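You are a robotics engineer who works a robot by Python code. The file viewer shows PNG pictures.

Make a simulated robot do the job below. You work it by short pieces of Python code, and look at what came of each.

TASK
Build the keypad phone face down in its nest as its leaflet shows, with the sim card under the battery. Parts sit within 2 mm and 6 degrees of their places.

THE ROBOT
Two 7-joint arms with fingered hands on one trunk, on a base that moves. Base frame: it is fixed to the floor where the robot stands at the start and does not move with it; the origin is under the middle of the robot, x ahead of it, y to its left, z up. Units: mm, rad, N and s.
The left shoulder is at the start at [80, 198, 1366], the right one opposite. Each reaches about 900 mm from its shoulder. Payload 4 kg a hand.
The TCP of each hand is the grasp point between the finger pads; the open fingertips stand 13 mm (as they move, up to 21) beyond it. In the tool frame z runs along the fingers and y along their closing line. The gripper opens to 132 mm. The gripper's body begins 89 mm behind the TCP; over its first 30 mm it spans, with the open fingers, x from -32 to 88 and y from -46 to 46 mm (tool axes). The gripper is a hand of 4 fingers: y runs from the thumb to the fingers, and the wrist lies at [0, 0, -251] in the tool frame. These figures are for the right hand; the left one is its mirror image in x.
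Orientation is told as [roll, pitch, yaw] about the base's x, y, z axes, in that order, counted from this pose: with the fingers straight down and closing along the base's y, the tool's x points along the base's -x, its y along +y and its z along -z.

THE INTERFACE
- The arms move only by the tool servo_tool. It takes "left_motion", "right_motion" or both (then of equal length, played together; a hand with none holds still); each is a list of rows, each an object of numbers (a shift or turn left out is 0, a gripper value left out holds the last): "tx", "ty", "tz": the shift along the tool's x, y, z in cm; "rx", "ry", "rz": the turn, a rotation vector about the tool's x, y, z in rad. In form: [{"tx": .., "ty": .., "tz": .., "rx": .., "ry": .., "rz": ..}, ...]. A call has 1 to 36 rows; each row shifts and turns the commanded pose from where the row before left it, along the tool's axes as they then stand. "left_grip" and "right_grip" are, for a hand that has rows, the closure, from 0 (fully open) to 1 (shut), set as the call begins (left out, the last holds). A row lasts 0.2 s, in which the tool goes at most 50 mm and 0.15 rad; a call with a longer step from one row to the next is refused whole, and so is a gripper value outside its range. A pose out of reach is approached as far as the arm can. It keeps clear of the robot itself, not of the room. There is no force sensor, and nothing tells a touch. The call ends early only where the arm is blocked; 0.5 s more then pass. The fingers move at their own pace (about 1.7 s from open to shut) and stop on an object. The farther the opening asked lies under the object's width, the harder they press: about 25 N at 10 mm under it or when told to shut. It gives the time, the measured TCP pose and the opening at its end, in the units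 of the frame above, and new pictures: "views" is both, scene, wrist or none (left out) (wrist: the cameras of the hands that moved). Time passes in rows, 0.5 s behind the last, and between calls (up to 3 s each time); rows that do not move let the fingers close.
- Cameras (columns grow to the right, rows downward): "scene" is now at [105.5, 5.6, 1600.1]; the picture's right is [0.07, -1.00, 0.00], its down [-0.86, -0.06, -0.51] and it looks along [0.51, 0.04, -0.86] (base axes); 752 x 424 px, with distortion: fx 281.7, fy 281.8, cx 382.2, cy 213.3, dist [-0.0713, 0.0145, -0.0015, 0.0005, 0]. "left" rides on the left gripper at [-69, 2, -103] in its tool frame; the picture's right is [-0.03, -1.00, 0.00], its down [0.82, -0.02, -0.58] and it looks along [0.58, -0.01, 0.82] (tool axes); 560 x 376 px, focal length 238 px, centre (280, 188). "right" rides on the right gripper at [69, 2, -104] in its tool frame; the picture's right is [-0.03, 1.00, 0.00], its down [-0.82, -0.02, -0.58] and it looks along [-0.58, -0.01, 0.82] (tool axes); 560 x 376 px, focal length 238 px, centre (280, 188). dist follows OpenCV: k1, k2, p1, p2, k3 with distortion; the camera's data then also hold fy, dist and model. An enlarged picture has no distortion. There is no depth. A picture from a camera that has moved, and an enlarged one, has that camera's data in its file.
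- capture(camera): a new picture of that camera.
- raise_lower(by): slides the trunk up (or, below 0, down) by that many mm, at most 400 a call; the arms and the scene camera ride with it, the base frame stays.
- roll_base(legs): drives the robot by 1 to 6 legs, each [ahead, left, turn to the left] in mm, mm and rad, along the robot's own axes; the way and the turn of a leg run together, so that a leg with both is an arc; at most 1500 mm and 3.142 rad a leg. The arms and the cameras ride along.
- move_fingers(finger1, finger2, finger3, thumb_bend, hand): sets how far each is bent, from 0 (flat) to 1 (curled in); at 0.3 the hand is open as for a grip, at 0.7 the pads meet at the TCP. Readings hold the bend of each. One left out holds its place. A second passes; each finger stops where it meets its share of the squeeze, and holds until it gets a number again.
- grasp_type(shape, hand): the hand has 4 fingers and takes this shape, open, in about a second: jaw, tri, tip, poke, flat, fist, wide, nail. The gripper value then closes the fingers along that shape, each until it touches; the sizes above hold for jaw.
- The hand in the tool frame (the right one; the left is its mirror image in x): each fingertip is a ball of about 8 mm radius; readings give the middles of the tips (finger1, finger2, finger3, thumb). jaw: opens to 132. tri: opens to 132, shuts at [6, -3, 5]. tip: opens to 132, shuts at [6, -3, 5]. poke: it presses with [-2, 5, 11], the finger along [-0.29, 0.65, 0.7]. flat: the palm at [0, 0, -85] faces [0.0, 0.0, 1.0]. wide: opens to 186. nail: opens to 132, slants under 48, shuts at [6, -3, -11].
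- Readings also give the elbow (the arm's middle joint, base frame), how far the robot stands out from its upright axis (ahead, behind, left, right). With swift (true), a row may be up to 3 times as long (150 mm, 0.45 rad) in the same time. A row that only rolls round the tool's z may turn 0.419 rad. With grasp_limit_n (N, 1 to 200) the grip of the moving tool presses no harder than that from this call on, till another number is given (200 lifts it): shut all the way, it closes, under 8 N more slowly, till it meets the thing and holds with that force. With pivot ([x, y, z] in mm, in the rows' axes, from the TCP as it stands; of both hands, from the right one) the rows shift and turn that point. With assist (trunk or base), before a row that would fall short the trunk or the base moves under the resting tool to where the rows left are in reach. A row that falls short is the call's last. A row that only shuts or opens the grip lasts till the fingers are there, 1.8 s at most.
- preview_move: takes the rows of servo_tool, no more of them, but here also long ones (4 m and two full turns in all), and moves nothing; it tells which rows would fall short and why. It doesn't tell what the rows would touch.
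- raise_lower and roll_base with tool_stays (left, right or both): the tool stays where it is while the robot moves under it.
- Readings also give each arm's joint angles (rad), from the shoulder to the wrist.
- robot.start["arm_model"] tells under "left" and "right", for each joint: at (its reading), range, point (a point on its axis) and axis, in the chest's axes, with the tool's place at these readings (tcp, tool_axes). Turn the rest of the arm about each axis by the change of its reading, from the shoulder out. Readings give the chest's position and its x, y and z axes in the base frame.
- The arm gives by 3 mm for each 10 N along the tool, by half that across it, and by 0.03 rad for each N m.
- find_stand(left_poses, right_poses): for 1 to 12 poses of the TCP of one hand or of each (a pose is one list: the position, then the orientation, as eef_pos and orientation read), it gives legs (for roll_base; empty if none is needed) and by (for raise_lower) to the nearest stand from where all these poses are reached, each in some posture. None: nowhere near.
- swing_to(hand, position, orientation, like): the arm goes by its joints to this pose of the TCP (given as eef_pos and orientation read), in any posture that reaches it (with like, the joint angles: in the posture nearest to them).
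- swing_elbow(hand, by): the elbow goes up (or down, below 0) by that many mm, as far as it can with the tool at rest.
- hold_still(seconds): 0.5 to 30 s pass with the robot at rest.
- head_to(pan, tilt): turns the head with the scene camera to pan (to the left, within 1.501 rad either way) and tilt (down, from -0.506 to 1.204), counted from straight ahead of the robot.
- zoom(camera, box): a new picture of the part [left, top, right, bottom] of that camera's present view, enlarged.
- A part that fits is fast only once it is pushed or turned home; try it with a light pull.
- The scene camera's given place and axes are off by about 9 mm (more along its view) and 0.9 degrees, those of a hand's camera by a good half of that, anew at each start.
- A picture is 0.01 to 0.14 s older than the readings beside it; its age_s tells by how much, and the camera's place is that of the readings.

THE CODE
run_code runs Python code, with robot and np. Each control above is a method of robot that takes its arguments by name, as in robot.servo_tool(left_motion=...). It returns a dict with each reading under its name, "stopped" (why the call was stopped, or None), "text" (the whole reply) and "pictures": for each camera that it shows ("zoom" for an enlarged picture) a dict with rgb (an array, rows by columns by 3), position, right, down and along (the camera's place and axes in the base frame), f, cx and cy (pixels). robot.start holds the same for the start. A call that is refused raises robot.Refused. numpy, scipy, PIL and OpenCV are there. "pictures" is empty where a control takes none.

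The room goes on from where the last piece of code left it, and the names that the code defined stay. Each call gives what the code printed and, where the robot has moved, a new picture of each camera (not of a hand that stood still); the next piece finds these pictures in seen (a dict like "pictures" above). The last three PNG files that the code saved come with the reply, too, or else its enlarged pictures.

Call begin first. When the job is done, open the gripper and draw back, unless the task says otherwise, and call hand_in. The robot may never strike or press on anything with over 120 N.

Request:
begin()

```text
The code runs in /workdir/runs/start0.
clock: 0.0
left_eef_pos: [352.3, 163.1, 986.0]
left_orientation: [0.001, 0.001, -0.001]
left_width: 131.9
left_shape: jaw
left_bend: [0.3, 0.3, 0.3, 0.3]
left_fingertips: [[-18.7, 74.0, 4.9], [18.3, 73.6, 5.3], [17.8, -74.5, 4.8], [-18.0, -74.1, 5.3]]
left_joint angles: [-0.124, -0.92, 1.457, 1.485, 1.969, 2.726, -2.618]
left_elbow: [62.6, 201.0, 1134.2]
right_eef_pos: [367.6, -124.7, 986.4]
right_orientation: [-0.001, 0.001, 0.0]
right_width: 131.9
right_shape: jaw
right_bend: [0.3, 0.3, 0.3, 0.3]
right_fingertips: [[17.7, 73.6, 4.3], [-18.1, 73.6, 4.3], [-17.7, -74.5, 4.8], [17.6, -74.1, 5.3]]
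right_joint angles: [-0.248, -0.763, 1.372, 1.45, 1.847, 2.861, 0.524]
right_elbow: [89.5, -195.1, 1126.8]
trunk travel left (down, up): [-775.0, 65.0]
robot x, y, heading: [1.6, 0.2, 0.0]
stands out: [447.0, 275.0, 275.0, 292.0]
chest position: [0.1, -0.2, 1365.8]
chest axes: [[1.0, 0.0, -0.0009], [0.0, 1.0, -0.0001], [0.0009, 0.0001, 1.0]]
head pan, tilt: [0.075, 1.03]
at 0 s; pictures: scene, right, left
```

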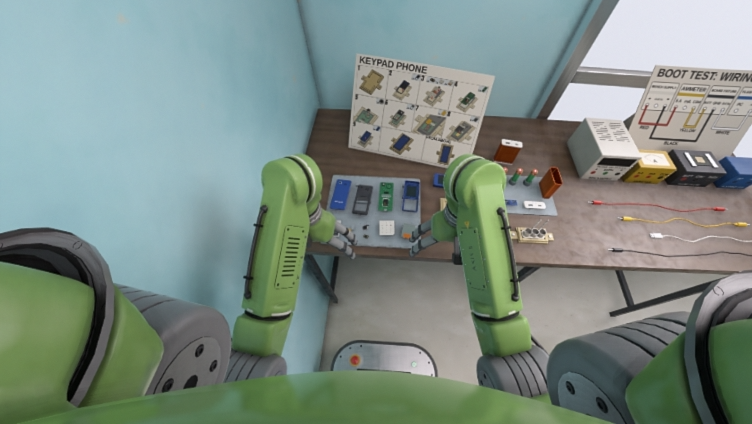

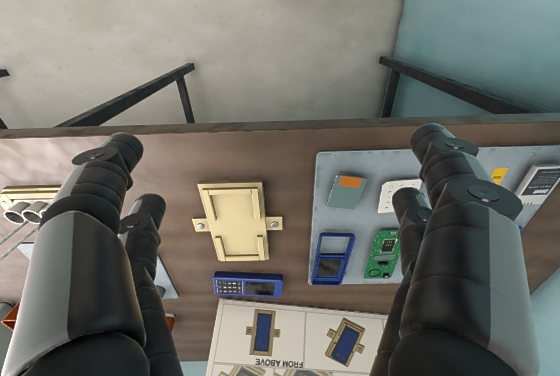

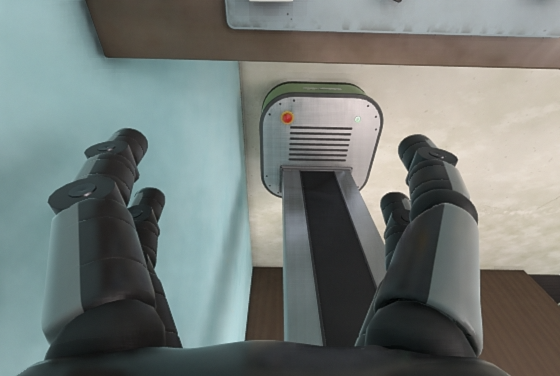

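```python
from PIL import Image
import cv2, json
def save(p,name):
    Image.fromarray(p['rgb']).save(name)
print(robot.start.keys())
r=robot.zoom(camera='scene',box=[340,45,505,175]); print(r['text']); p=r['pictures']['zoom']; print(p['rgb'].shape); save(p,'leaf.png')
r=robot.zoom(camera='scene',box=[320,165,460,255]); p=r['pictures']['zoom']; save(p,'parts.png')
print({k:v for k,v in p.items() if k!='rgb'})
```

```text
dict_keys(['stopped', 'text', 'clock', 'left_eef_pos', 'left_orientation', 'left_width', 'left_shape', 'left_bend', 'left_fingertips', 'left_joint angles', 'left_elbow', 'right_eef_pos', 'right_orientation', 'right_width', 'right_shape', 'right_bend', 'right_fingertips', 'right_joint angles', 'right_elbow', 'trunk travel left (down, up)', 'robot x, y, heading', 'stands out', 'chest position', 'chest axes', 'head pan, tilt', 'pictures', 'arm_model'])
3.10 times; it has an f, cx and cy of its own
(421, 752, 3)
{'position': array([ 105.5,    5.6, 1600.1]), 'right': array([ 0.0743, -0.9972,  0.    ]), 'down': array([-0.8556, -0.0638, -0.5136]), 'along': array([ 0.5122,  0.0382, -0.858 ]), 'f': 1308.5, 'cx': 339.3, 'cy': 225.4, 'age_s': 0.113}
at 0 s; pictures: leaf.png, parts.png
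```

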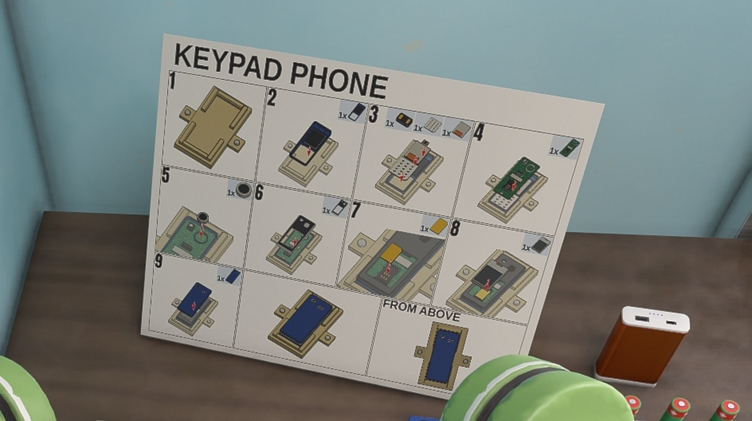

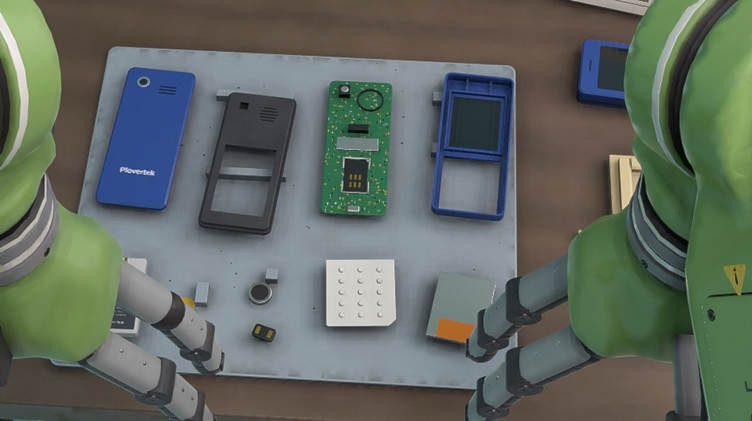

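```python
r=robot.zoom(camera='scene',box=[352,58,428,102]); print(r['text']); p=r['pictures']['zoom']; save(p,'l1.png')
r=robot.zoom(camera='scene',box=[416,66,496,112]); p=r['pictures']['zoom']; save(p,'l2.png')
r=robot.zoom(camera='scene',box=[347,90,423,134]); p=r['pictures']['zoom']; save(p,'l3.png')
```

```text
9.12 times; it has an f, cx and cy of its own
at 0 s; pictures: l1.png, l2.png, l3.png
```

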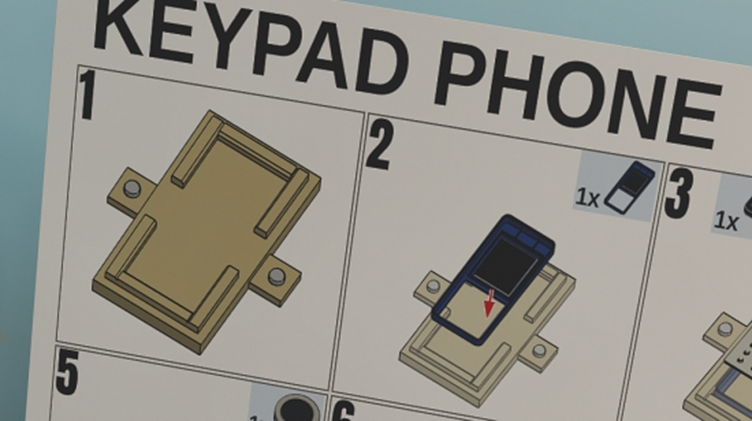

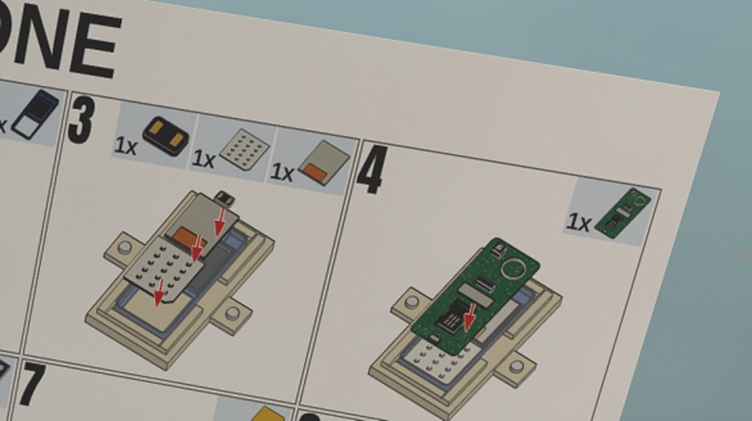

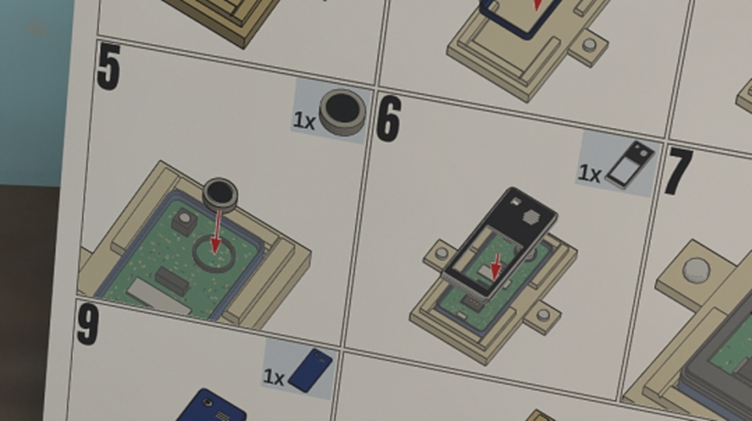

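```python
r=robot.zoom(camera='scene',box=[410,102,490,147]); print(r['text']); p=r['pictures']['zoom']; save(p,'l4.png')
r=robot.zoom(camera='scene',box=[347,118,423,162]); p=r['pictures']['zoom']; save(p,'l5.png')
r=robot.zoom(camera='right',box=[180,165,300,305]); p=r['pictures']['zoom']; save(p,'l6.png')
print(robot.start['arm_model'])
```

```text
9.00 times; it has an f, cx and cy of its own
{'left': {'at': [-0.12479, -0.91979, 1.45683, 1.48493, 1.96925, 2.72655, -2.61834], 'range': [[-1.8675, 1.8675], [-1.15192, 2.16421], [-0.45379, 1.65806], [0.03491, 2.56563], [-2.86234, 2.86234], [-2.86234, 2.86234], [-3.00197, 3.00197]], 'point': [[78.7, 197.4, 100.3], [78.8, 197.4, 0.2], [-53.7, 214.1, -101.7], [62.4, 199.5, -227.4], [165.2, 186.6, -217.2], [350.4, 163.4, -126.6], [350.4, 163.4, -196.6]], 'axis': [[-0.0009, -0.0001, 1.0], [-0.1244, -0.9922, -0.0002], [-0.1244, -0.9922, -0.0002], [-0.1244, -0.9922, -0.0002], [-0.8926, 0.112, -0.4368], [-0.7505, 0.4327, 0.4995], [-0.0009, 0.0, 1.0]], 'slides': [False, False, False, False, False, False, False], 'tcp': [350.6, 163.4, -377.9], 'tool_axes': [[-1.0, 0.0001, -0.0009], [0.0001, 1.0, 0.0], [0.0009, 0.0, -1.0]]}, 'right': {'at': [-0.24801, -0.76201, 1.372, 1.45019, 1.84691, 2.86007, 0.52412], 'range': [[-1.8675, 1.8675], [-1.15192, 2.16421], [-0.45379, 1.65806], [0.03491, 2.56563], [-2.86234, 2.86234], [-2.86234, 2.86234], [-3.00197, 3.00197]], 'point': [[78.7, -197.6, 100.2], [78.8, -197.6, 0.2], [-33.5, -226.1, -121.4], [88.5, -195.2, -238.3], [188.5, -169.9, -224.1], [365.9, -124.9, -126.4], [366.0, -124.9, -196.4]], 'axis': [[0.0009, 0.0001, -1.0], [0.2455, -0.9694, 0.0002], [0.2455, -0.9694, 0.0002], [0.2455, -0.9694, 0.0002], [0.8552, 0.2166, 0.4709], [0.7501, 0.4334, -0.4995], [0.0009, 0.0001, -1.0]], 'slides': [False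, False, False, False, False, False, False], 'tcp': [366.1, -124.9, -377.7], 'tool_axes': [[-1.0, 0.0, -0.0009], [0.0, 1.0, 0.0001], [0.0009, 0.0001, -1.0]]}}
at 0 s; pictures: l4.png, l5.png, l6.png
```

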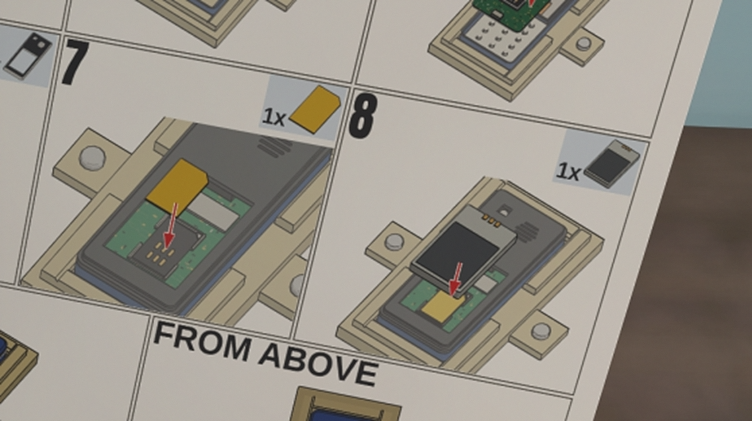

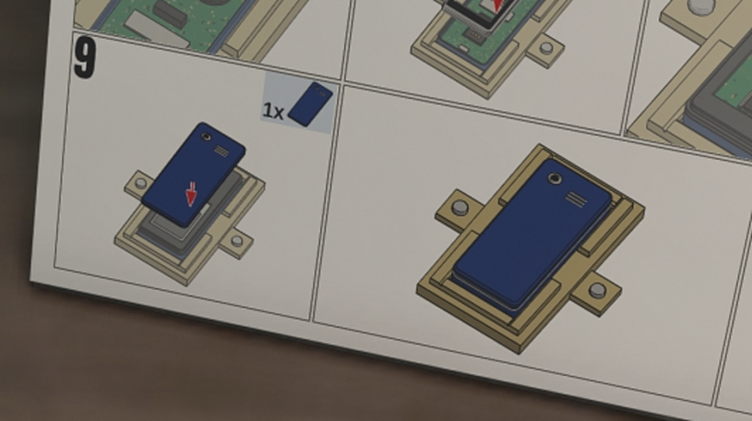

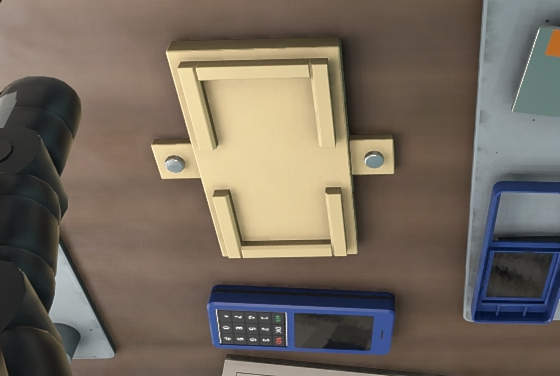

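```python
from scipy.spatial.transform import Rotation as Rot
import pickle, time
R0=np.diag([-1.,1,-1])
def rpy2R(o): return Rot.from_euler('xyz',o).as_matrix()@R0
def R2rpy(R): return Rot.from_matrix(R@R0.T).as_euler('xyz')
def ray(p,u,v):
    if 'dist' in p and p.get('dist') is not None:
        K=np.array([[p['f'],0,p['cx']],[0,p.get('fy',p['f']),p['cy']],[0,0,1.]])
        x,y=cv2.undistortPoints(np.array([[[u,v]]],float),K,np.array(p['dist'],float))[0,0]
    else:
        x=(u-p['cx'])/p['f']; y=(v-p['cy'])/p['f']
    d=np.array(p['along'])+x*np.array(p['right'])+y*np.array(p['down'])
    return np.array(p['position'],float), d/np.linalg.norm(d)
def onz(p,u,v,z):
    o,d=ray(p,u,v); return o+d*(z-o[2])/d[2]
def tri(obs):
    A=np.zeros((3,3));b=np.zeros(3);rs=[]
    for p,u,v in obs:
        o,d=ray(p,u,v);M=np.eye(3)-np.outer(d,d);A+=M;b+=M@o;rs.append((o,M))
    X=np.linalg.solve(A,b)
    return X,[round(float(np.linalg.norm(M@(X-o))),2) for o,M in rs]
def proj(p,X):
    X=np.atleast_2d(X)-np.array(p['position'])
    z=X@np.array(p['along']); 
    return np.stack([p['cx']+p['f']*(X@np.array(p['right']))/z, p['cy']+p['f']*(X@np.array(p['down']))/z],-1)
np.set_printoptions(precision=3,suppress=True,linewidth=150)
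S=robot.start['pictures']
for k in S: print(k,{a:b for a,b in S[k].items() if a!='rgb'})
pr=p
ps=robot.zoom(camera='scene',box=[320,165,460,255])['pictures']['zoom']
print(tri([(ps,446,73),(S['right'],310,283)]))
print(tri([(ps,432,213),(S['right'],320,232)]))
print(tri([(ps,516,66),(S['right'],309,284)]))
print(tri([(ps,455,331),(S['right'],351,182)]))
print(tri([(ps,609,156),(pr,356,254)]))
```

```text
scene {'position': array([ 105.5,    5.6, 1600.1]), 'right': array([ 0.074, -0.997,  0.   ]), 'down': array([-0.856, -0.064, -0.514]), 'along': array([ 0.512,  0.038, -0.858]), 'f': 281.7, 'cx': 382.2, 'cy': 213.3, 'fy': 281.8, 'dist': array([-0.071,  0.015, -0.002,  0.001,  0.   ]), 'model': 'radial', 'age_s': 0.113}
right {'position': array([ 299.5, -123.2, 1090.7]), 'right': array([ 0.026,  1.   , -0.   ]), 'down': array([ 0.816, -0.021,  0.578]), 'along': array([ 0.578, -0.015, -0.816]), 'f': 237.9, 'cx': 280.0, 'cy': 188.0, 'age_s': 0.104}
left {'position': array([ 422. ,  166.2, 1091. ]), 'right': array([ 0.026, -1.   , -0.   ]), 'down': array([-0.816, -0.021,  0.577]), 'along': array([-0.577, -0.015, -0.817]), 'f': 237.9, 'cx': 280.0, 'cy': 188.0, 'age_s': 0.102}
(array([735.846, -51.947, 799.364]), [23.04, 23.04])
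(array([642.115, -39.319, 746.572]), [15.82, 15.82])
(array([715.183, -79.696, 825.053]), [1.22, 1.22])
(array([479.513, -38.371, 837.485]), [7.01, 7.01])
(array([ 643.911, -150.709,  820.532]), [2.45, 2.45])
at 0 s; pictures: 010_zoom.png
```

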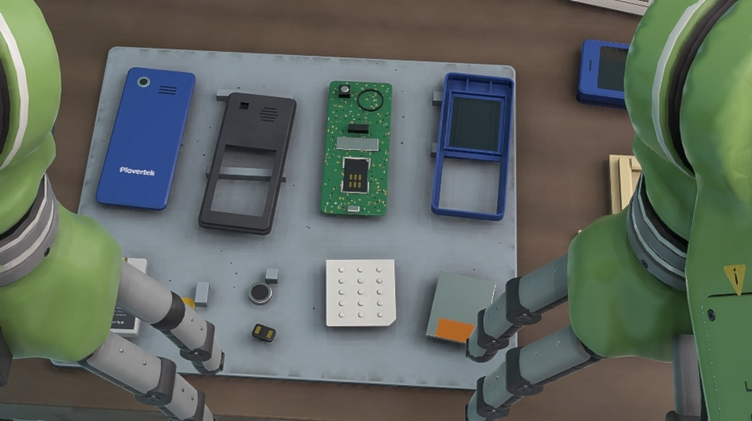

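```python
pts={'cover':(146,138),'mid':(248,162),'board':(357,148),'front':(474,146),'batt':(115,296),'sim':(182,305),'spk':(261,293),'ear':(264,332),'keys':(361,293),'disp':(460,310)}
for k,(u,v) in pts.items(): print(k,onz(ps,u,v,830))
print('nest',onz(pr,270,165,835))
print('leaflet bottom',onz(S['scene'],349,147,825),onz(S['scene'],460,170,825),'wall',onz(S['scene'],318,109,825),'edge',onz(S['scene'],380,257,825))
poses=[[*onz(ps,u,v,830)[:2],835,0,0,0] for k,(u,v) in pts.items()]+[[570,-190,835,0,0,0]]
r=robot.find_stand(right_poses=[[float(a) for a in q] for q in poses]); print(r['text'])
r=robot.find_stand(right_poses=[[float(a) for a in q[:2]]+[960,0,0,0] for q in poses]); print(r['text'])
```

```text
cover [627.542 183.026 830.   ]
mid [612.487 108.084 830.   ]
board [630.13   32.105 830.   ]
front [638.034 -50.826 830.   ]
batt [499.631 184.446 830.   ]
sim [496.264 139.137 830.   ]
spk [509.081  87.94  830.   ]
ear [480.537  82.956 830.   ]
keys [514.025  21.59  830.   ]
disp [506.218 -44.44  830.   ]
nest [ 548.734 -194.906  835.   ]
leaflet bottom [847.764 185.872 825.   ] [ 767.48  -222.405  825.   ] wall [1054.974  345.944  825.   ] edge [418.414  35.435 825.   ]
legs: [[150.0, 0.0, 0.0], [0.0, 0.0, 0.262]]
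by: -100.0
legs: [[75.0, 0.0, 0.0], [0.0, 0.0, 0.262]]
by: 0.0
at 0 s; pictures: scene
```

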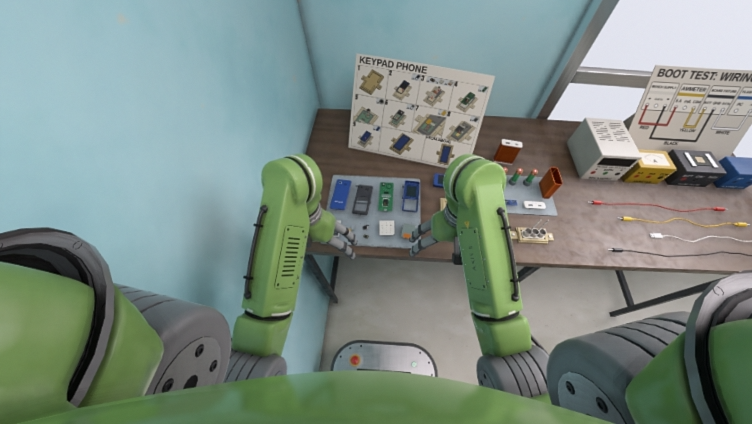

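```python
s=S['scene']
print('foot',onz(s,336,303,0),'wall/floor',onz(s,322,360,0),onz(s,337,258,0),'right foot',onz(s,612,314,0))
print('base',onz(s,332,360,250),onz(s,437,365,250),onz(s,385,341,250))
r=robot.zoom(camera='scene',box=[270,230,470,390]); save(r['pictures']['zoom'],'a.png')
for dx,dy in [(0,0),(100,0),(150,0),(200,0),(150,40)]:
    P=[[float(q[0]-dx),float(q[1]-dy),835,0,0,0] for q in poses]
    print(dx,dy,robot.find_stand(right_poses=P)['text'])
```

```text
foot [456.635 291.711   0.   ] wall/floor [160.814 320.256   0.   ] [724.969 326.941   0.   ] right foot [  489.316 -1276.99      0.   ]
base [155.996 227.717 250.   ] [ 169.928 -225.81   250.   ] [251.89    4.167 250.   ]
0 0 legs: [[150.0, 0.0, 0.0], [0.0, 0.0, 0.262]]
by: -100.0
100 0 legs: [[0.0, 0.0, 0.524]]
by: -100.0
150 0 legs: [[0.0, 0.0, 0.262]]
by: -100.0
200 0 legs: [[0.0, 0.0, 0.524]]
by: 0.0
150 40 legs: [[0.0, 0.0, 0.262]]
by: -100.0
at 0 s; pictures: scene, a.png
```

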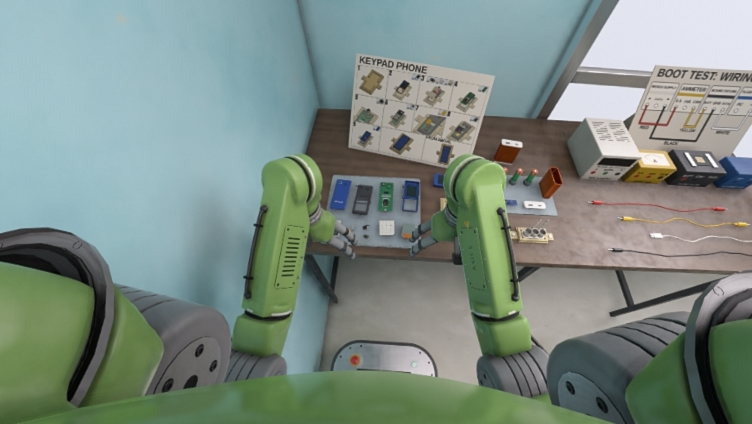

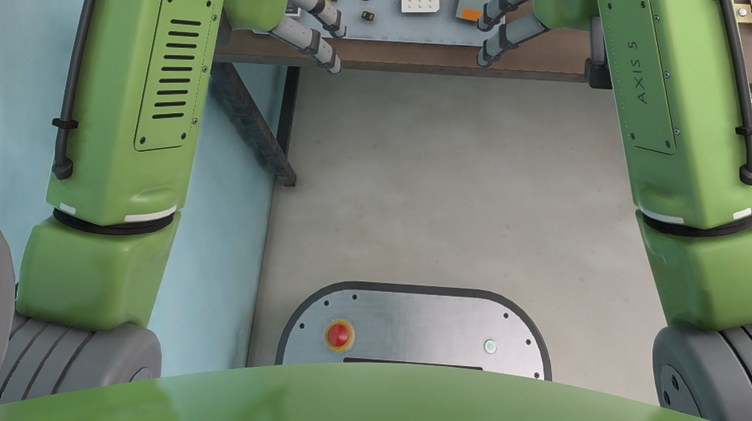

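```python
from scipy.optimize import least_squares
AM=robot.start['arm_model']
def fk(hand,q,allpts=False):
    m=AM[hand]; R=np.eye(3); t=np.zeros(3); P=[]
    for i in range(7):
        a=np.array(m['axis'][i]);a/=np.linalg.norm(a); p0=np.array(m['point'][i])
        P.append(R@p0+t)
        Ri=Rot.from_rotvec(a*(q[i]-m['at'][i])).as_matrix()
        t=t+R@(p0-Ri@p0); R=R@Ri
    pos=R@np.array(m['tcp'])+t; Rt=R@np.array(m['tool_axes']).T
    return (pos,Rt,np.array(P)) if allpts else (pos,Rt)
def ik(hand,pos,R,q0=None):
    m=AM[hand]; lo,hi=np.array(m['range']).T
    q0=np.array(m['at'] if q0 is None else q0); q0=np.clip(q0,lo+1e-3,hi-1e-3)
    def f(q):
        p_,R_=fk(hand,q); return np.r_[p_-pos,200*Rot.from_matrix(R_@R.T).as_rotvec(),0.05*(q-q0)]
    s=least_squares(f,q0,bounds=(lo,hi),max_nfev=100); return s.x,np.linalg.norm(s.fun[:6])
t0=time.time()
for dx,dz in [(120,-50),(150,-100),(150,-150),(170,-100)]:
    print('stand',dx,dz)
    for nm,xy in [('cover',(627,183)),('batt',(500,184)),('front',(638,-51)),('nest',(550,-195))]:
        out=[]
        for z in (835,930):
            q,e=ik('right',np.array([xy[0]-dx,xy[1],z-1366-dz]),R0); out.append((round(e,1),np.round(q,2).tolist()))
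        print(nm,out)
print(time.time()-t0)
```

```text
stand 120 -50
cover [(np.float64(0.0), [-0.73, 0.71, 0.26, 0.6, 2.53, 1.91, 1.68]), (np.float64(0.0), [-0.73, 0.66, 0.44, 0.73, 2.3, 2.31, 1.45])]
batt [(np.float64(0.0), [-0.9, 0.2, 0.6, 0.96, 2.36, 2.21, 1.69]), (np.float64(0.0), [-0.9, 0.2, 0.78, 1.01, 2.03, 2.65, 1.37])]
front [(np.float64(0.0), [-0.32, 0.08, 0.71, 1.0, 2.34, 2.24, 1.09]), (np.float64(0.0), [-0.32, 0.07, 0.9, 1.03, 2.0, 2.69, 0.75])]
nest [(np.float64(0.0), [-0.01, -0.42, 0.95, 1.32, 2.26, 2.35, 0.7]), (np.float64(0.0), [-0.01, -0.51, 1.3, 1.25, 1.93, 2.77, 0.37])]
stand 150 -100
cover [(np.float64(0.0), [-0.76, 0.52, 0.47, 0.78, 2.35, 2.22, 1.55]), (np.float64(0.0), [-0.76, 0.56, 0.59, 0.84, 2.04, 2.65, 1.23])]
batt [(np.float64(0.0), [-0.95, 0.13, 0.7, 1.1, 2.16, 2.5, 1.54]), (np.float64(0.0), [-0.95, 0.08, 1.11, 0.87, 1.85, 2.86, 1.23])]
front [(np.float64(0.0), [-0.34, -0.06, 0.87, 1.13, 2.14, 2.53, 0.91]), (np.float64(0.0), [-0.34, -0.12, 1.31, 0.88, 1.85, 2.86, 0.62])]
nest [(np.float64(0.0), [-0.01, -0.57, 1.11, 1.43, 2.08, 2.6, 0.51]), (np.float64(1.2), [-0.01, -0.78, 1.66, 1.19, 1.84, 2.86, 0.28])]
stand 150 -150
cover [(np.float64(0.0), [-0.76, 0.53, 0.54, 0.82, 2.21, 2.43, 1.4]), (np.float64(0.0), [-0.76, 0.59, 0.73, 0.74, 1.85, 2.86, 1.04])]
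batt [(np.float64(0.0), [-0.95, 0.12, 0.85, 1.06, 1.96, 2.74, 1.34]), (np.float64(0.0), [-0.95, 0.07, 1.41, 0.58, 1.85, 2.86, 1.23])]
front [(np.float64(0.0), [-0.34, -0.07, 1.02, 1.09, 1.92, 2.78, 0.69]), (np.float64(0.0), [-0.34, -0.13, 1.61, 0.59, 1.85, 2.86, 0.62])]
nest [(np.float64(0.0), [-0.01, -0.67, 1.37, 1.33, 1.91, 2.79, 0.35]), (np.float64(30.4), [-0.01, -0.84, 1.66, 1.37, 1.84, 2.86, 0.28])]
stand 170 -100
cover [(np.float64(0.0), [-0.79, 0.44, 0.53, 0.83, 2.32, 2.27, 1.54]), (np.float64(0.0), [-0.79, 0.49, 0.64, 0.89, 1.96, 2.74, 1.18])]
batt [(np.float64(0.0), [-0.99, 0.08, 0.72, 1.14, 2.13, 2.54, 1.55]), (np.float64(0.0), [-0.99, 0.01, 1.18, 0.87, 1.85, 2.86, 1.26])]
front [(np.float64(0.0), [-0.36, -0.14, 0.92, 1.18, 2.11, 2.56, 0.9]), (np.float64(0.0), [-0.36, -0.23, 1.4, 0.9, 1.85, 2.86, 0.63])]
nest [(np.float64(0.0), [-0.01, -0.65, 1.12, 1.51, 2.07, 2.61, 0.51]), (np.float64(2.7), [-0.01, -0.88, 1.66, 1.3, 1.84, 2.86, 0.28])]
6.363354444503784
at 0 s; pictures: none, as the robot has not moved
```

```python
r=robot.roll_base(legs=[[130,0,0]]); print(r['text'])
LAST=r
```

```text
clock: 1.9
left_eef_pos: [480.3, 166.7, 986.2]
left_orientation: [-0.003, 0.005, 0.008]
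left_width: 131.9
left_shape: jaw
left_bend: [0.3, 0.3, 0.3, 0.3]
left_fingertips: [[-18.7, 74.0, 4.9], [18.3, 73.6, 5.3], [17.8, -74.5, 4.8], [-18.0, -74.1, 5.3]]
left_joint angles: [-0.124, -0.92, 1.459, 1.484, 1.969, 2.728, -2.62]
left_elbow: [190.3, 199.5, 1139.9]
right_eef_pos: [497.8, -122.3, 985.7]
right_orientation: [0.0, 0.004, 0.008]
right_width: 131.9
right_shape: jaw
right_bend: [0.3, 0.3, 0.3, 0.3]
right_fingertips: [[17.7, 73.6, 4.3], [-18.1, 73.6, 4.3], [-17.7, -74.5, 4.8], [17.6, -74.1, 5.3]]
right_joint angles: [-0.248, -0.763, 1.375, 1.447, 1.847, 2.861, 0.522]
right_elbow: [217.9, -193.6, 1129.1]
trunk travel left (down, up): [-775.0, 65.0]
robot x, y, heading: [128.4, -2.8, 0.01]
stands out: [449.0, 275.0, 275.0, 292.0]
chest position: [131.4, 0.3, 1365.2]
chest axes: [[1.0, 0.0083, -0.0029], [-0.0083, 1.0, -0.0001], [0.0029, 0.0001, 1.0]]
head pan, tilt: [0.075, 1.03]
at 2 s; pictures: scene, right, left
```

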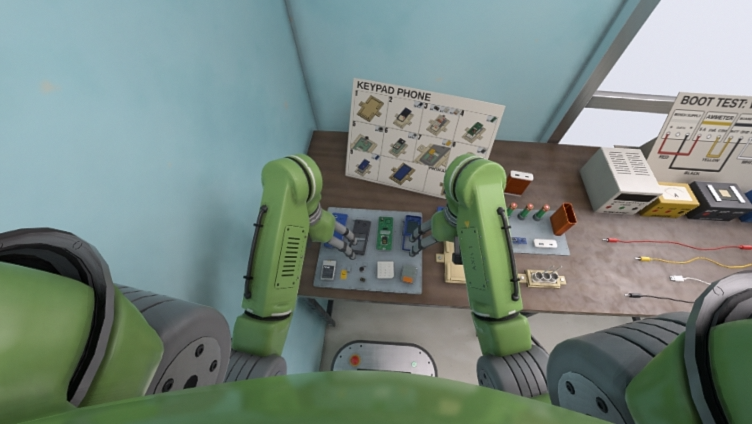

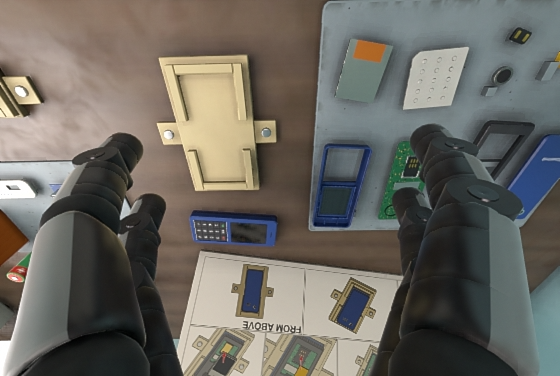

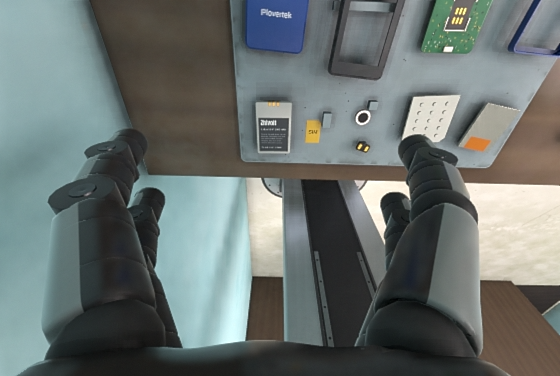

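```python
import os
def Z(cam,box,name=None,rot=False):
    p=robot.zoom(camera=cam,box=[float(b) for b in box])['pictures']['zoom']
    if name: save(p,name)
    return p
a=Z('left',[245,85,395,170],'a.png')
b=Z('left',[385,75,535,170],'b.png')
c=Z('scene',[310,200,430,295],'c.png')
```

```text
at 2 s; pictures: a.png, b.png, c.png
```

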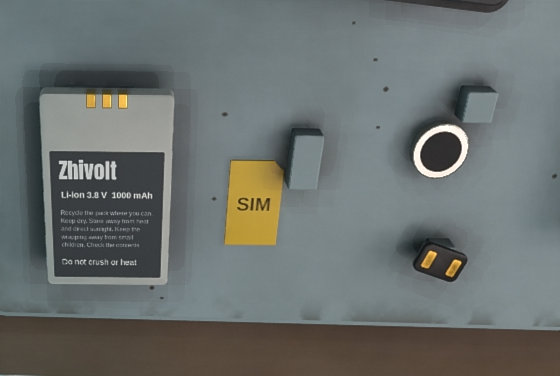

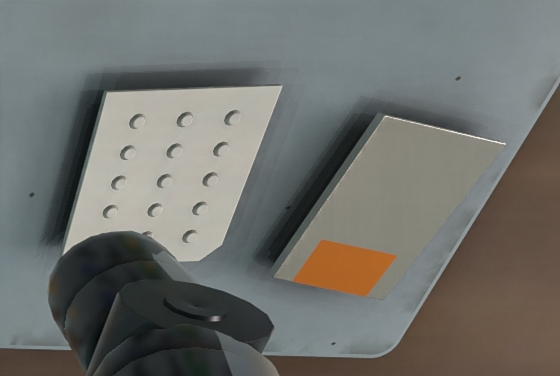

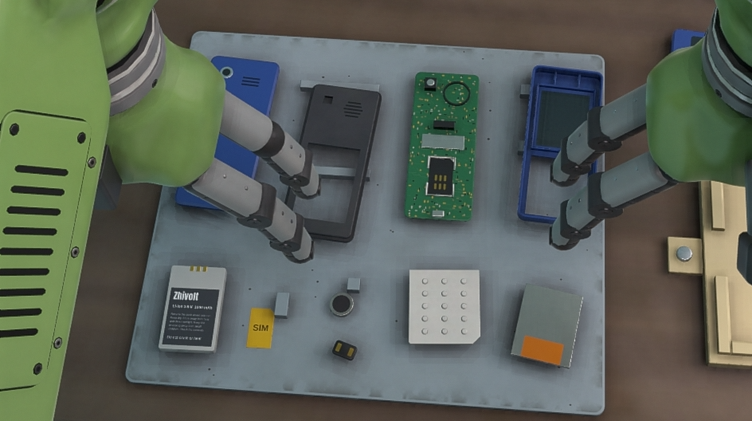

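```python
def st():
    return LAST
def pose(h,r=None):
    r=r or LAST
    return np.array(r[h+'_eef_pos'],float), rpy2R(r[h+'_orientation'])
def mkrows(p0,Ra,p1,Rb,step=25,astep=0.1,minrows=1):
    dv=Rot.from_matrix(Ra.T@Rb).as_rotvec()
    n=max(minrows,int(np.ceil(np.linalg.norm(p1-p0)/step)),int(np.ceil(np.linalg.norm(dv)/astep)))
    rows=[];R=Ra.copy();dR=Rot.from_rotvec(dv/n).as_matrix()
    for i in range(n):
        t=R.T@(p1-p0)/n/10
        rows.append(dict(tx=float(t[0]),ty=float(t[1]),tz=float(t[2]),rx=float(dv[0]/n),ry=float(dv[1]/n),rz=float(dv[2]/n)))
        R=R@dR
    return rows
def servo(h,rows,grip=None,**kw):
    global LAST
    for i in range(0,len(rows),36):
        a={h+'_motion':rows[i:i+36]}
        if grip is not None: a[h+'_grip']=float(grip)
        LAST=robot.servo_tool(**a,**kw)
        if LAST['stopped']: print('STOPPED',LAST['stopped']); break
    return LAST
def show(h):
    print(h,np.array(LAST[h+'_eef_pos']),np.array(LAST[h+'_orientation']),'w',LAST[h+'_width'])
def goto(h,pos,o=None,step=25,astep=0.1,grip=None,quiet=False,**kw):
    p0,Ra=pose(h)
    Rb=Ra if o is None else (np.array(o) if np.ndim(o)==2 else rpy2R(o))
    r=servo(h,mkrows(p0,Ra,np.array(pos,float),Rb,step,astep),grip,**kw)
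    if not quiet: show(h)
    return r
def prev(h,pos,o=None):
    p0,Ra=pose(h)
    Rb=Ra if o is None else (np.array(o) if np.ndim(o)==2 else rpy2R(o))
    r=robot.preview_move(**{h+'_motion':mkrows(p0,Ra,np.array(pos,float),Rb,45,0.14)}); print(r['text'])
r=goto('right',[520,-150,960],[0,0,0]); print(r['text'])
r=goto('right',[520,-150,960],[0,0,0])
r=goto('right',[520,-150,960],[0,0,0])
r=robot.hold_still(seconds=0.5); LAST=r; show('right')
print(r['right_eef_pos'],r['right_orientation'])
```

```text
right [ 518.2 -151.5  962.7] [ 0.001 -0.003  0.002] w 131.9
clock: 3.0
left_eef_pos: [477.4, 167.2, 987.1]
left_orientation: [-0.003, 0.003, 0.008]
left_width: 131.9
left_shape: jaw
left_bend: [0.3, 0.3, 0.3, 0.3]
left_fingertips: [[-18.7, 74.0, 4.9], [18.3, 73.6, 5.3], [17.8, -74.5, 4.8], [-18.0, -74.1, 5.3]]
left_joint angles: [-0.124, -0.916, 1.449, 1.487, 1.974, 2.723, -2.615]
left_elbow: [190.6, 200.3, 1142.1]
right_eef_pos: [518.2, -151.5, 962.7]
right_orientation: [0.001, -0.003, 0.002]
right_width: 131.9
right_shape: jaw
right_bend: [0.3, 0.3, 0.3, 0.3]
right_fingertips: [[17.7, 73.6, 4.3], [-18.1, 73.6, 4.3], [-17.7, -74.5, 4.8], [17.6, -74.1, 5.3]]
right_joint angles: [-0.138, -0.681, 1.279, 1.405, 2.026, 2.663, 0.6]
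right_elbow: [227.6, -193.0, 1121.7]
right joints allow a turn about the tool's z of: [2.443, -3.84]
trunk travel left (down, up): [-775.0, 65.0]
robot x, y, heading: [128.1, -2.8, 0.01]
stands out: [449.0, 275.0, 275.0, 275.0]
chest position: [127.6, 1.3, 1366.0]
chest axes: [[1.0, 0.0083, -0.0005], [-0.0083, 1.0, -0.0002], [0.0005, 0.0002, 1.0]]
head pan, tilt: [0.075, 1.03]
right [ 519.  -147.8  959.5] [ 0.001 -0.001  0.002] w 131.9
right [ 520.8 -149.3  960.8] [ 0.001 -0.001  0.002] w 131.9
right [ 520.7 -149.3  960.7] [ 0.001 -0.001  0.002] w 131.9
[520.7, -149.3, 960.7] [0.001, -0.001, 0.002]
at 5 s; pictures: scene, right
```

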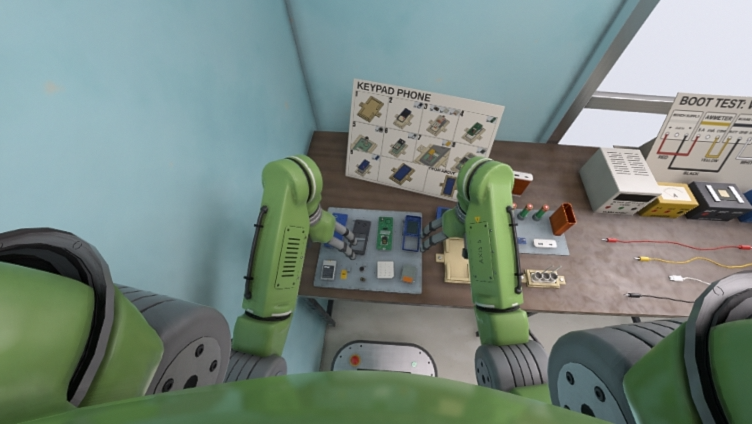

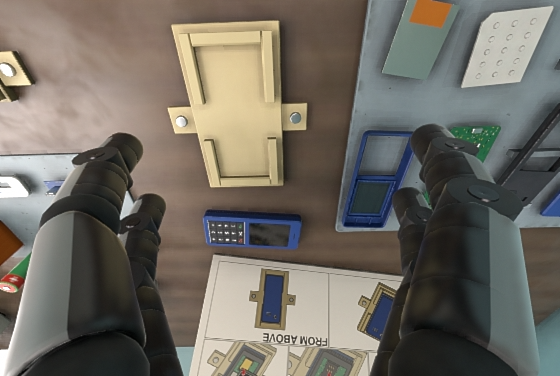

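```python
t0=time.time()
def gray(p): return cv2.cvtColor(p['rgb'],cv2.COLOR_RGB2GRAY)
ref=Z('right',[165,15,315,190]); print(time.time()-t0,{k:v for k,v in ref.items() if k!='rgb'})
def shift(a,b):
    w=np.eye(2,3,dtype=np.float32)
    cc,w=cv2.findTransformECC(gray(a).astype(np.float32),gray(b).astype(np.float32),w,cv2.MOTION_TRANSLATION,(3,100,1e-6),None,5)
    return w[:,2]
for d in [0,0.5,0.5,0.5,0.5,1,-0.5,-0.5,-0.5,-0.5,-1,0]:
    servo('right',[dict(ty=d/10)])
    p=Z('right',[165,15,315,190])
    print(d,LAST['right_eef_pos'],LAST['right_orientation'],p['position'],p['along'],shift(ref,p)*250/ref['f'],round(time.time()-t0,1))
```

```text
0.5641119480133057 {'position': array([ 450.7, -149.2, 1064.1]), 'right': array([0.025, 1.   , 0.001]), 'down': array([ 0.815, -0.021,  0.579]), 'along': array([ 0.579, -0.013, -0.815]), 'f': 511.0, 'cx': 365.9, 'cy': 371.7, 'age_s': 0.124}
0 [520.8, -149.3, 960.8] [0.001, -0.001, 0.002] [ 450.7 -149.2 1064.1] [ 0.579 -0.013 -0.815] [-0.006 -0.081] 1.9
0.5 [520.8, -149.3, 960.8] [0.001, -0.001, 0.002] [ 450.7 -149.2 1064.1] [ 0.579 -0.013 -0.815] [-0.011 -0.074] 2.9
0.5 [519.8, -149.2, 958.6] [0.001, -0.001, 0.002] [ 451.4 -148.2 1063.2] [ 0.579 -0.011 -0.815] [-0.774  0.354] 4.2
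0.5 [519.8, -149.2, 958.7] [0.001, -0.001, 0.002] [ 451.4 -148.2 1063.2] [ 0.58  -0.011 -0.815] [-1.262  0.258] 5.3
0.5 [519.8, -149.2, 958.7] [0.001, -0.001, 0.002] [ 451.4 -148.2 1063.2] [ 0.58  -0.011 -0.815] [-1.224  0.286] 6.3
1 [521.9, -146.7, 959.8] [0.001, -0.003, 0.002] [ 452.  -145.6 1064.2] [ 0.58  -0.013 -0.814] [-2.528  0.655] 7.6
-0.5 [520.6, -147.3, 959.1] [0.001, -0.001, 0.002] [ 452.7 -147.2 1064. ] [ 0.579 -0.013 -0.815] [-2.868  0.065] 8.8
-0.5 [520.7, -147.4, 959.2] [0.001, -0.001, 0.002] [ 452.8 -147.2 1064. ] [ 0.579 -0.013 -0.815] [-2.416 -0.716] 9.8
-0.5 [521.8, -149.8, 959.3] [0.001, -0.001, 0.002] [ 452.8 -147.2 1063.4] [ 0.578 -0.013 -0.816] [-1.287 -0.554] 11.1
-0.5 [521.6, -149.7, 959.7] [0.001, -0.001, 0.002] [ 452.7 -147.2 1063.7] [ 0.578 -0.013 -0.816] [-1.157 -0.592] 12.2
-1 [521.0, -150.9, 959.5] [0.001, -0.001, 0.002] [ 451.6 -148.5 1063.1] [ 0.579 -0.013 -0.815] [-0.505 -0.454] 13.3
0 [521.0, -151.0, 959.5] [0.001, -0.001, 0.002] [ 451.6 -148.6 1063.1] [ 0.579 -0.013 -0.815] [ 0.059 -0.508] 14.5
at 10 s; pictures: scene, 051_zoom.png, 053_zoom.png, 055_zoom.png
```

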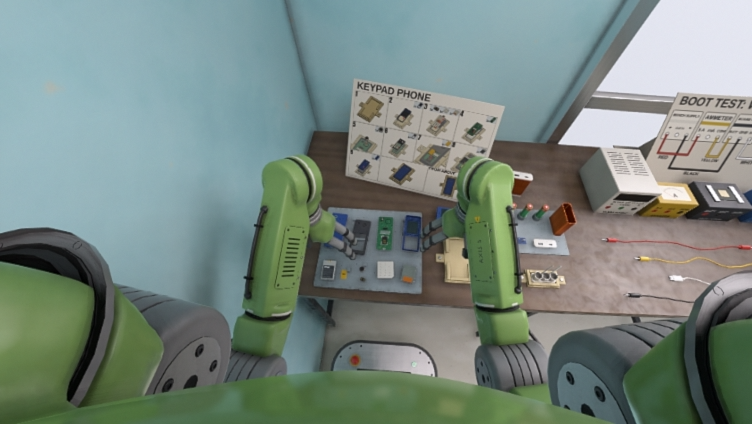

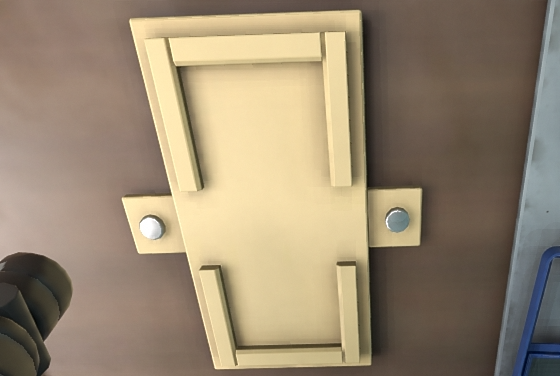

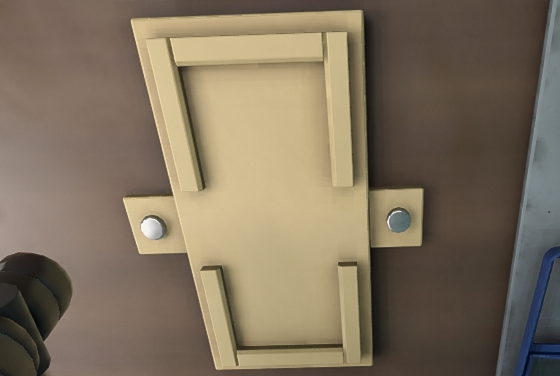

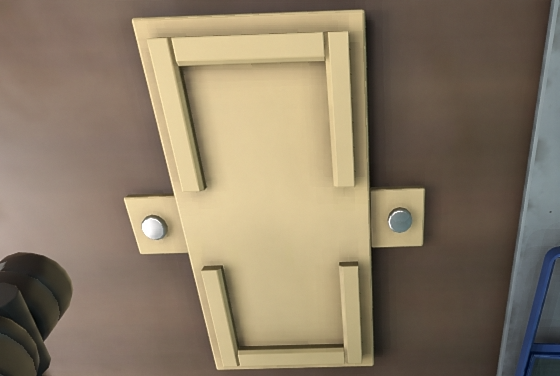

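```python
CMD={}
CMD['right']=[np.array([520.9,-149.6,959.9]),rpy2R([0.001,-0.001,0.002])]
CMD['left']=list(pose('left'))
def applyrows(h,rows):
    p,R=CMD[h]
    for r in rows:
        p=p+R@(10*np.array([r.get('tx',0),r.get('ty',0),r.get('tz',0)]))
        R=R@Rot.from_rotvec([r.get('rx',0),r.get('ry',0),r.get('rz',0)]).as_matrix()
    CMD[h]=[p,R]
def servo(h,rows,grip=None,**kw):
    global LAST
    for i in range(0,len(rows),36):
        a={h+'_motion':rows[i:i+36]}
        if grip is not None: a[h+'_grip']=float(grip)
        LAST=robot.servo_tool(**a,**kw)
        applyrows(h,rows[i:i+36])
        if LAST['stopped']:
            print('STOPPED',LAST['stopped']); CMD[h]=list(pose(h)); raise RuntimeError('stopped')
    return LAST
def show(h):
    p,R=pose(h)
    print(h,p,np.array(LAST[h+'_orientation']),'w',LAST[h+'_width'],'| read-cmd',np.round(p-CMD[h][0],1),np.round(Rot.from_matrix(R@CMD[h][1].T).as_rotvec(),3))
def toR(o): return np.array(o) if np.ndim(o)==2 else rpy2R(o)
def goto(h,pos,o=None,step=25,astep=0.1,grip=None,quiet=False,settle=1,**kw):
    p0,Ra=CMD[h]
    Rb=Ra if o is None else toR(o)
    r=servo(h,mkrows(p0,Ra,np.array(pos,float),Rb,step,astep)+[dict(tx=0.)]*settle,grip,**kw)
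    if not quiet: show(h)
    return r
def prev(h,pos,o=None):
    p0,Ra=CMD[h]
    Rb=Ra if o is None else toR(o)
    r=robot.preview_move(**{h+'_motion':mkrows(p0,Ra,np.array(pos,float),Rb,45,0.14)}); return r
def hold(s=0.5):
    global LAST
    LAST=robot.hold_still(seconds=s); return LAST
VIEWS=[]
def grab(h,n=3,box=(0,0,560,376),keep=True):
    # composite of zoom tiles at n-fold magnification; box in native px
    tw,th=560/n,376/n
    nx=int(np.ceil((box[2]-box[0])/tw-1e-6)); ny=int(np.ceil((box[3]-box[1])/th-1e-6))
    x0=min(max((box[0]+box[2])/2-nx*tw/2,0),560-nx*tw); y0=min(max((box[1]+box[3])/2-ny*th/2,0),376-ny*th)
    img=np.zeros((376*ny,560*nx,3),np.uint8); K=None
    for j in range(ny):
        for i in range(nx):
            p=robot.zoom(camera=h,box=[x0+i*tw,y0+j*th,min(x0+(i+1)*tw,560),min(y0+(j+1)*th,376)])['pictures']['zoom']
            img[j*376:(j+1)*376,i*560:(i+1)*560]=p['rgb']
            k=np.array([p['f'],p['cx']+i*560-0.5,p['cy']+j*376-0.5])
            if K is None: K=k
            elif np.abs(K-k).max()>0.3: print('tile mismatch',K,k)
    Rc=np.array([p['right'],p['down'],p['along']]).T; U,_,Vt=np.linalg.svd(Rc)
    v=dict(h=h,img=img,K=K,Rr=U@Vt,tr=np.array(p['position'],float),tcp=pose(h),cmd=(CMD[h][0].copy(),CMD[h][1].copy()),q=list(LAST[h+'_joint angles']),id=len(VIEWS))
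    v['R']=v['Rr'].copy(); v['t']=v['tr'].copy()
    if keep: VIEWS.append(v)
    return v
def sv(img,name): Image.fromarray(img).save(name)
goto('right',[580,-190,920],[0,0,0]); hold()
t0=time.time(); v=grab('right',3); print(time.time()-t0,v['K']); sv(v['img'],'a.png')
```

```text
right [ 578.9 -190.4  919.9] [ 0.     0.    -0.006] w 131.9 | read-cmd [-1.1 -0.4 -0.1] [ 0.    -0.    -0.006]
tile mismatch [713.4 839.4 563.4] [713.7 839.5 563.7]
tile mismatch [713.4 839.4 563.4] [713.2 839.9 563.5]
tile mismatch [713.4 839.4 563.4] [713.7 839.5 563.3]
4.386415958404541 [713.4 839.4 563.4]
at 12 s; pictures: scene, right, a.png
```

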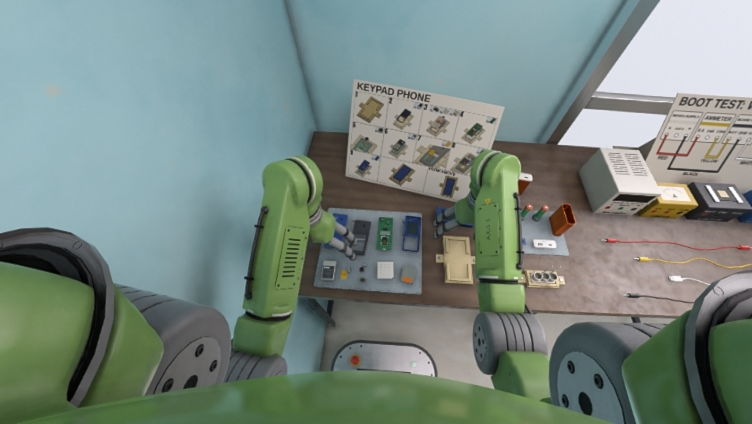

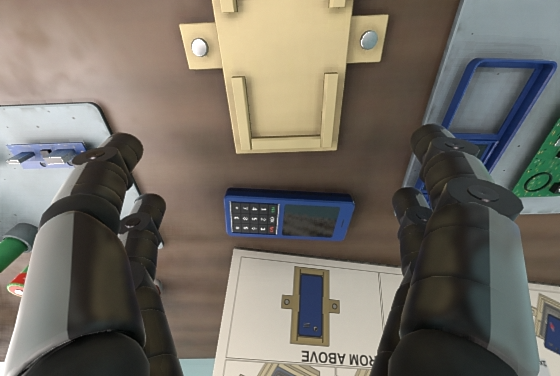

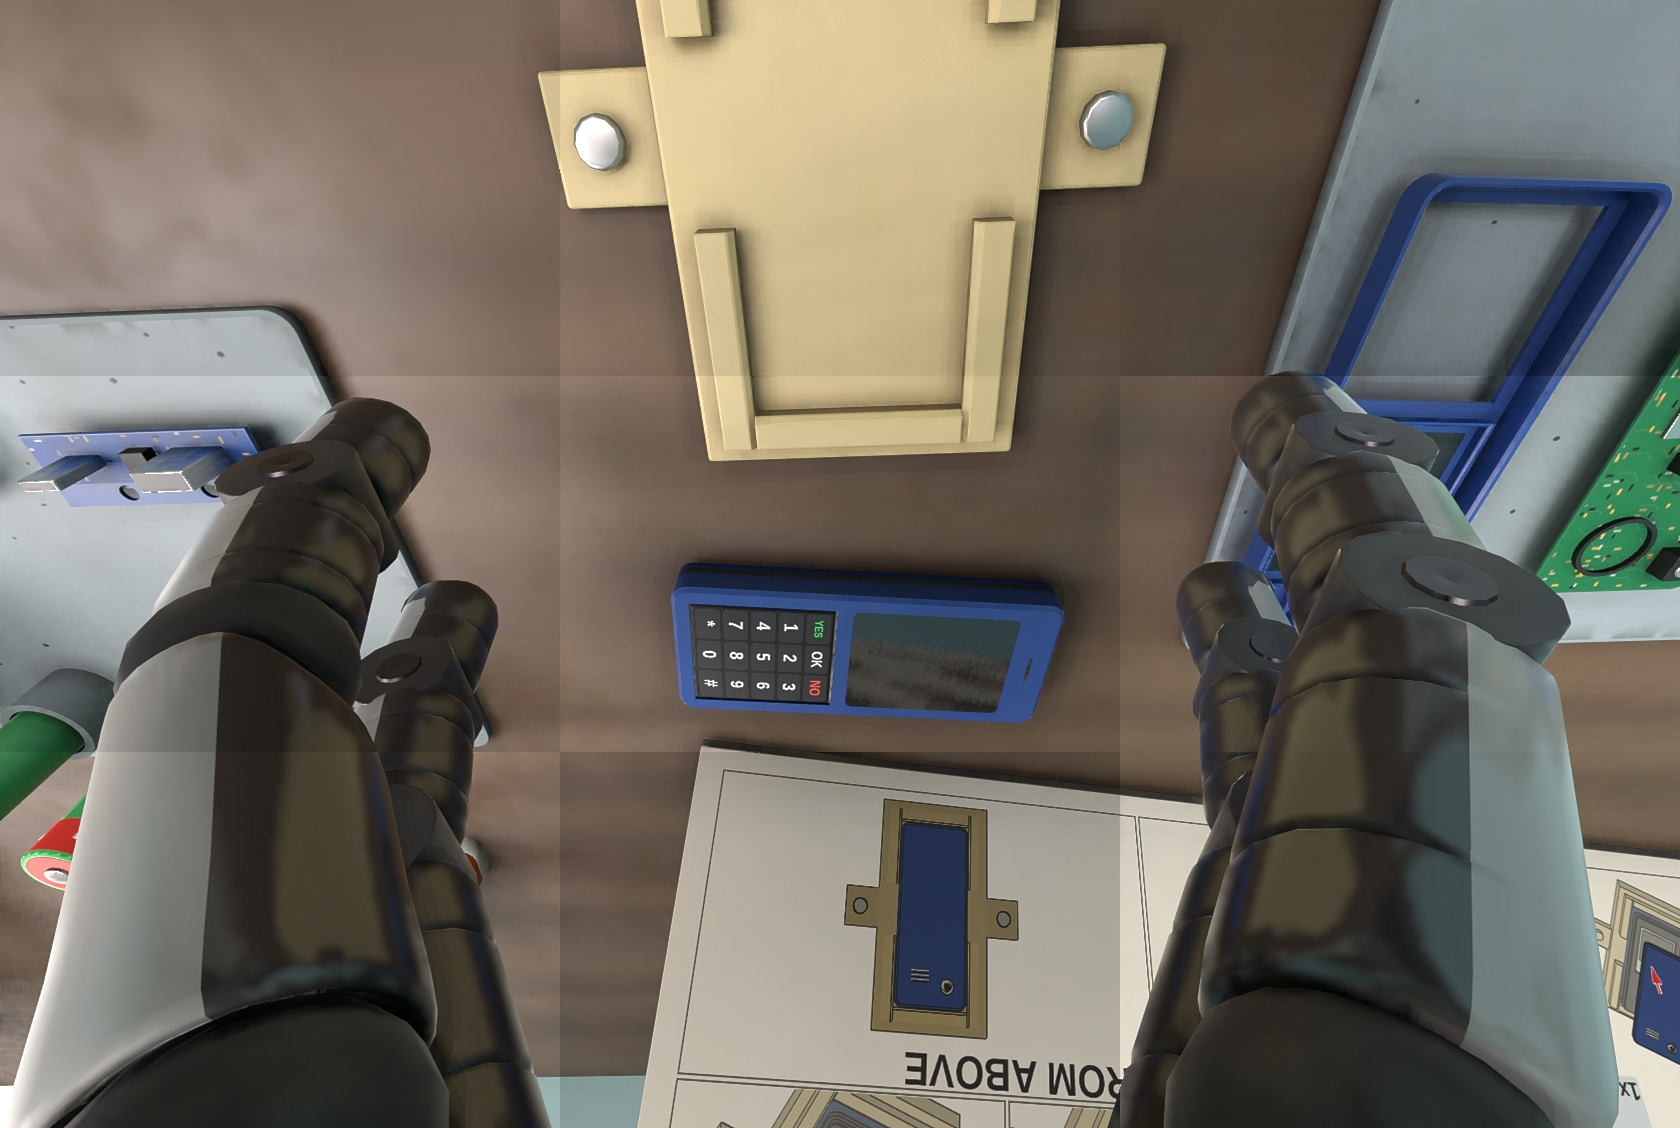

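```python
VIEWS.clear()
calR=[([560,-190,910],[0,0,0]),([520,-190,900],[0,0,0]),([540,-130,900],[0,0,0.5]),([560,-130,920],[0,0.25,0]),([600,-80,910],[0,0,0]),
([560,-70,920],[0.25,0,0]),([520,-60,900],[0,0,0]),([520,-110,930],[0,-0.25,0.2]),([570,-120,910],[0,0,-0.6]),([560,-180,920],[-0.25,0,-0.2]),([540,-200,915],[0,0.1,0.9]),([520,-190,950],[0,0,0])]
for P,o in calR:
    r=prev('right',P,o)
    if 'short' in r['text'] and 'no row' not in r['text'].lower(): print(P,o,r['text'])
print(r['text'],r.keys())
```

```text
every row is in reach
right fingertips at the last pose, as now bent (base frame): [[502.0, -116.0, 945.0], [538.0, -116.0, 945.0], [538.0, -264.0, 945.0], [502.0, -264.0, 945.0]] dict_keys(['stopped', 'text', 'every row is in reach', 'right fingertips at the last pose, as now bent (base frame)', 'pictures'])
at 12 s; pictures: scene
```

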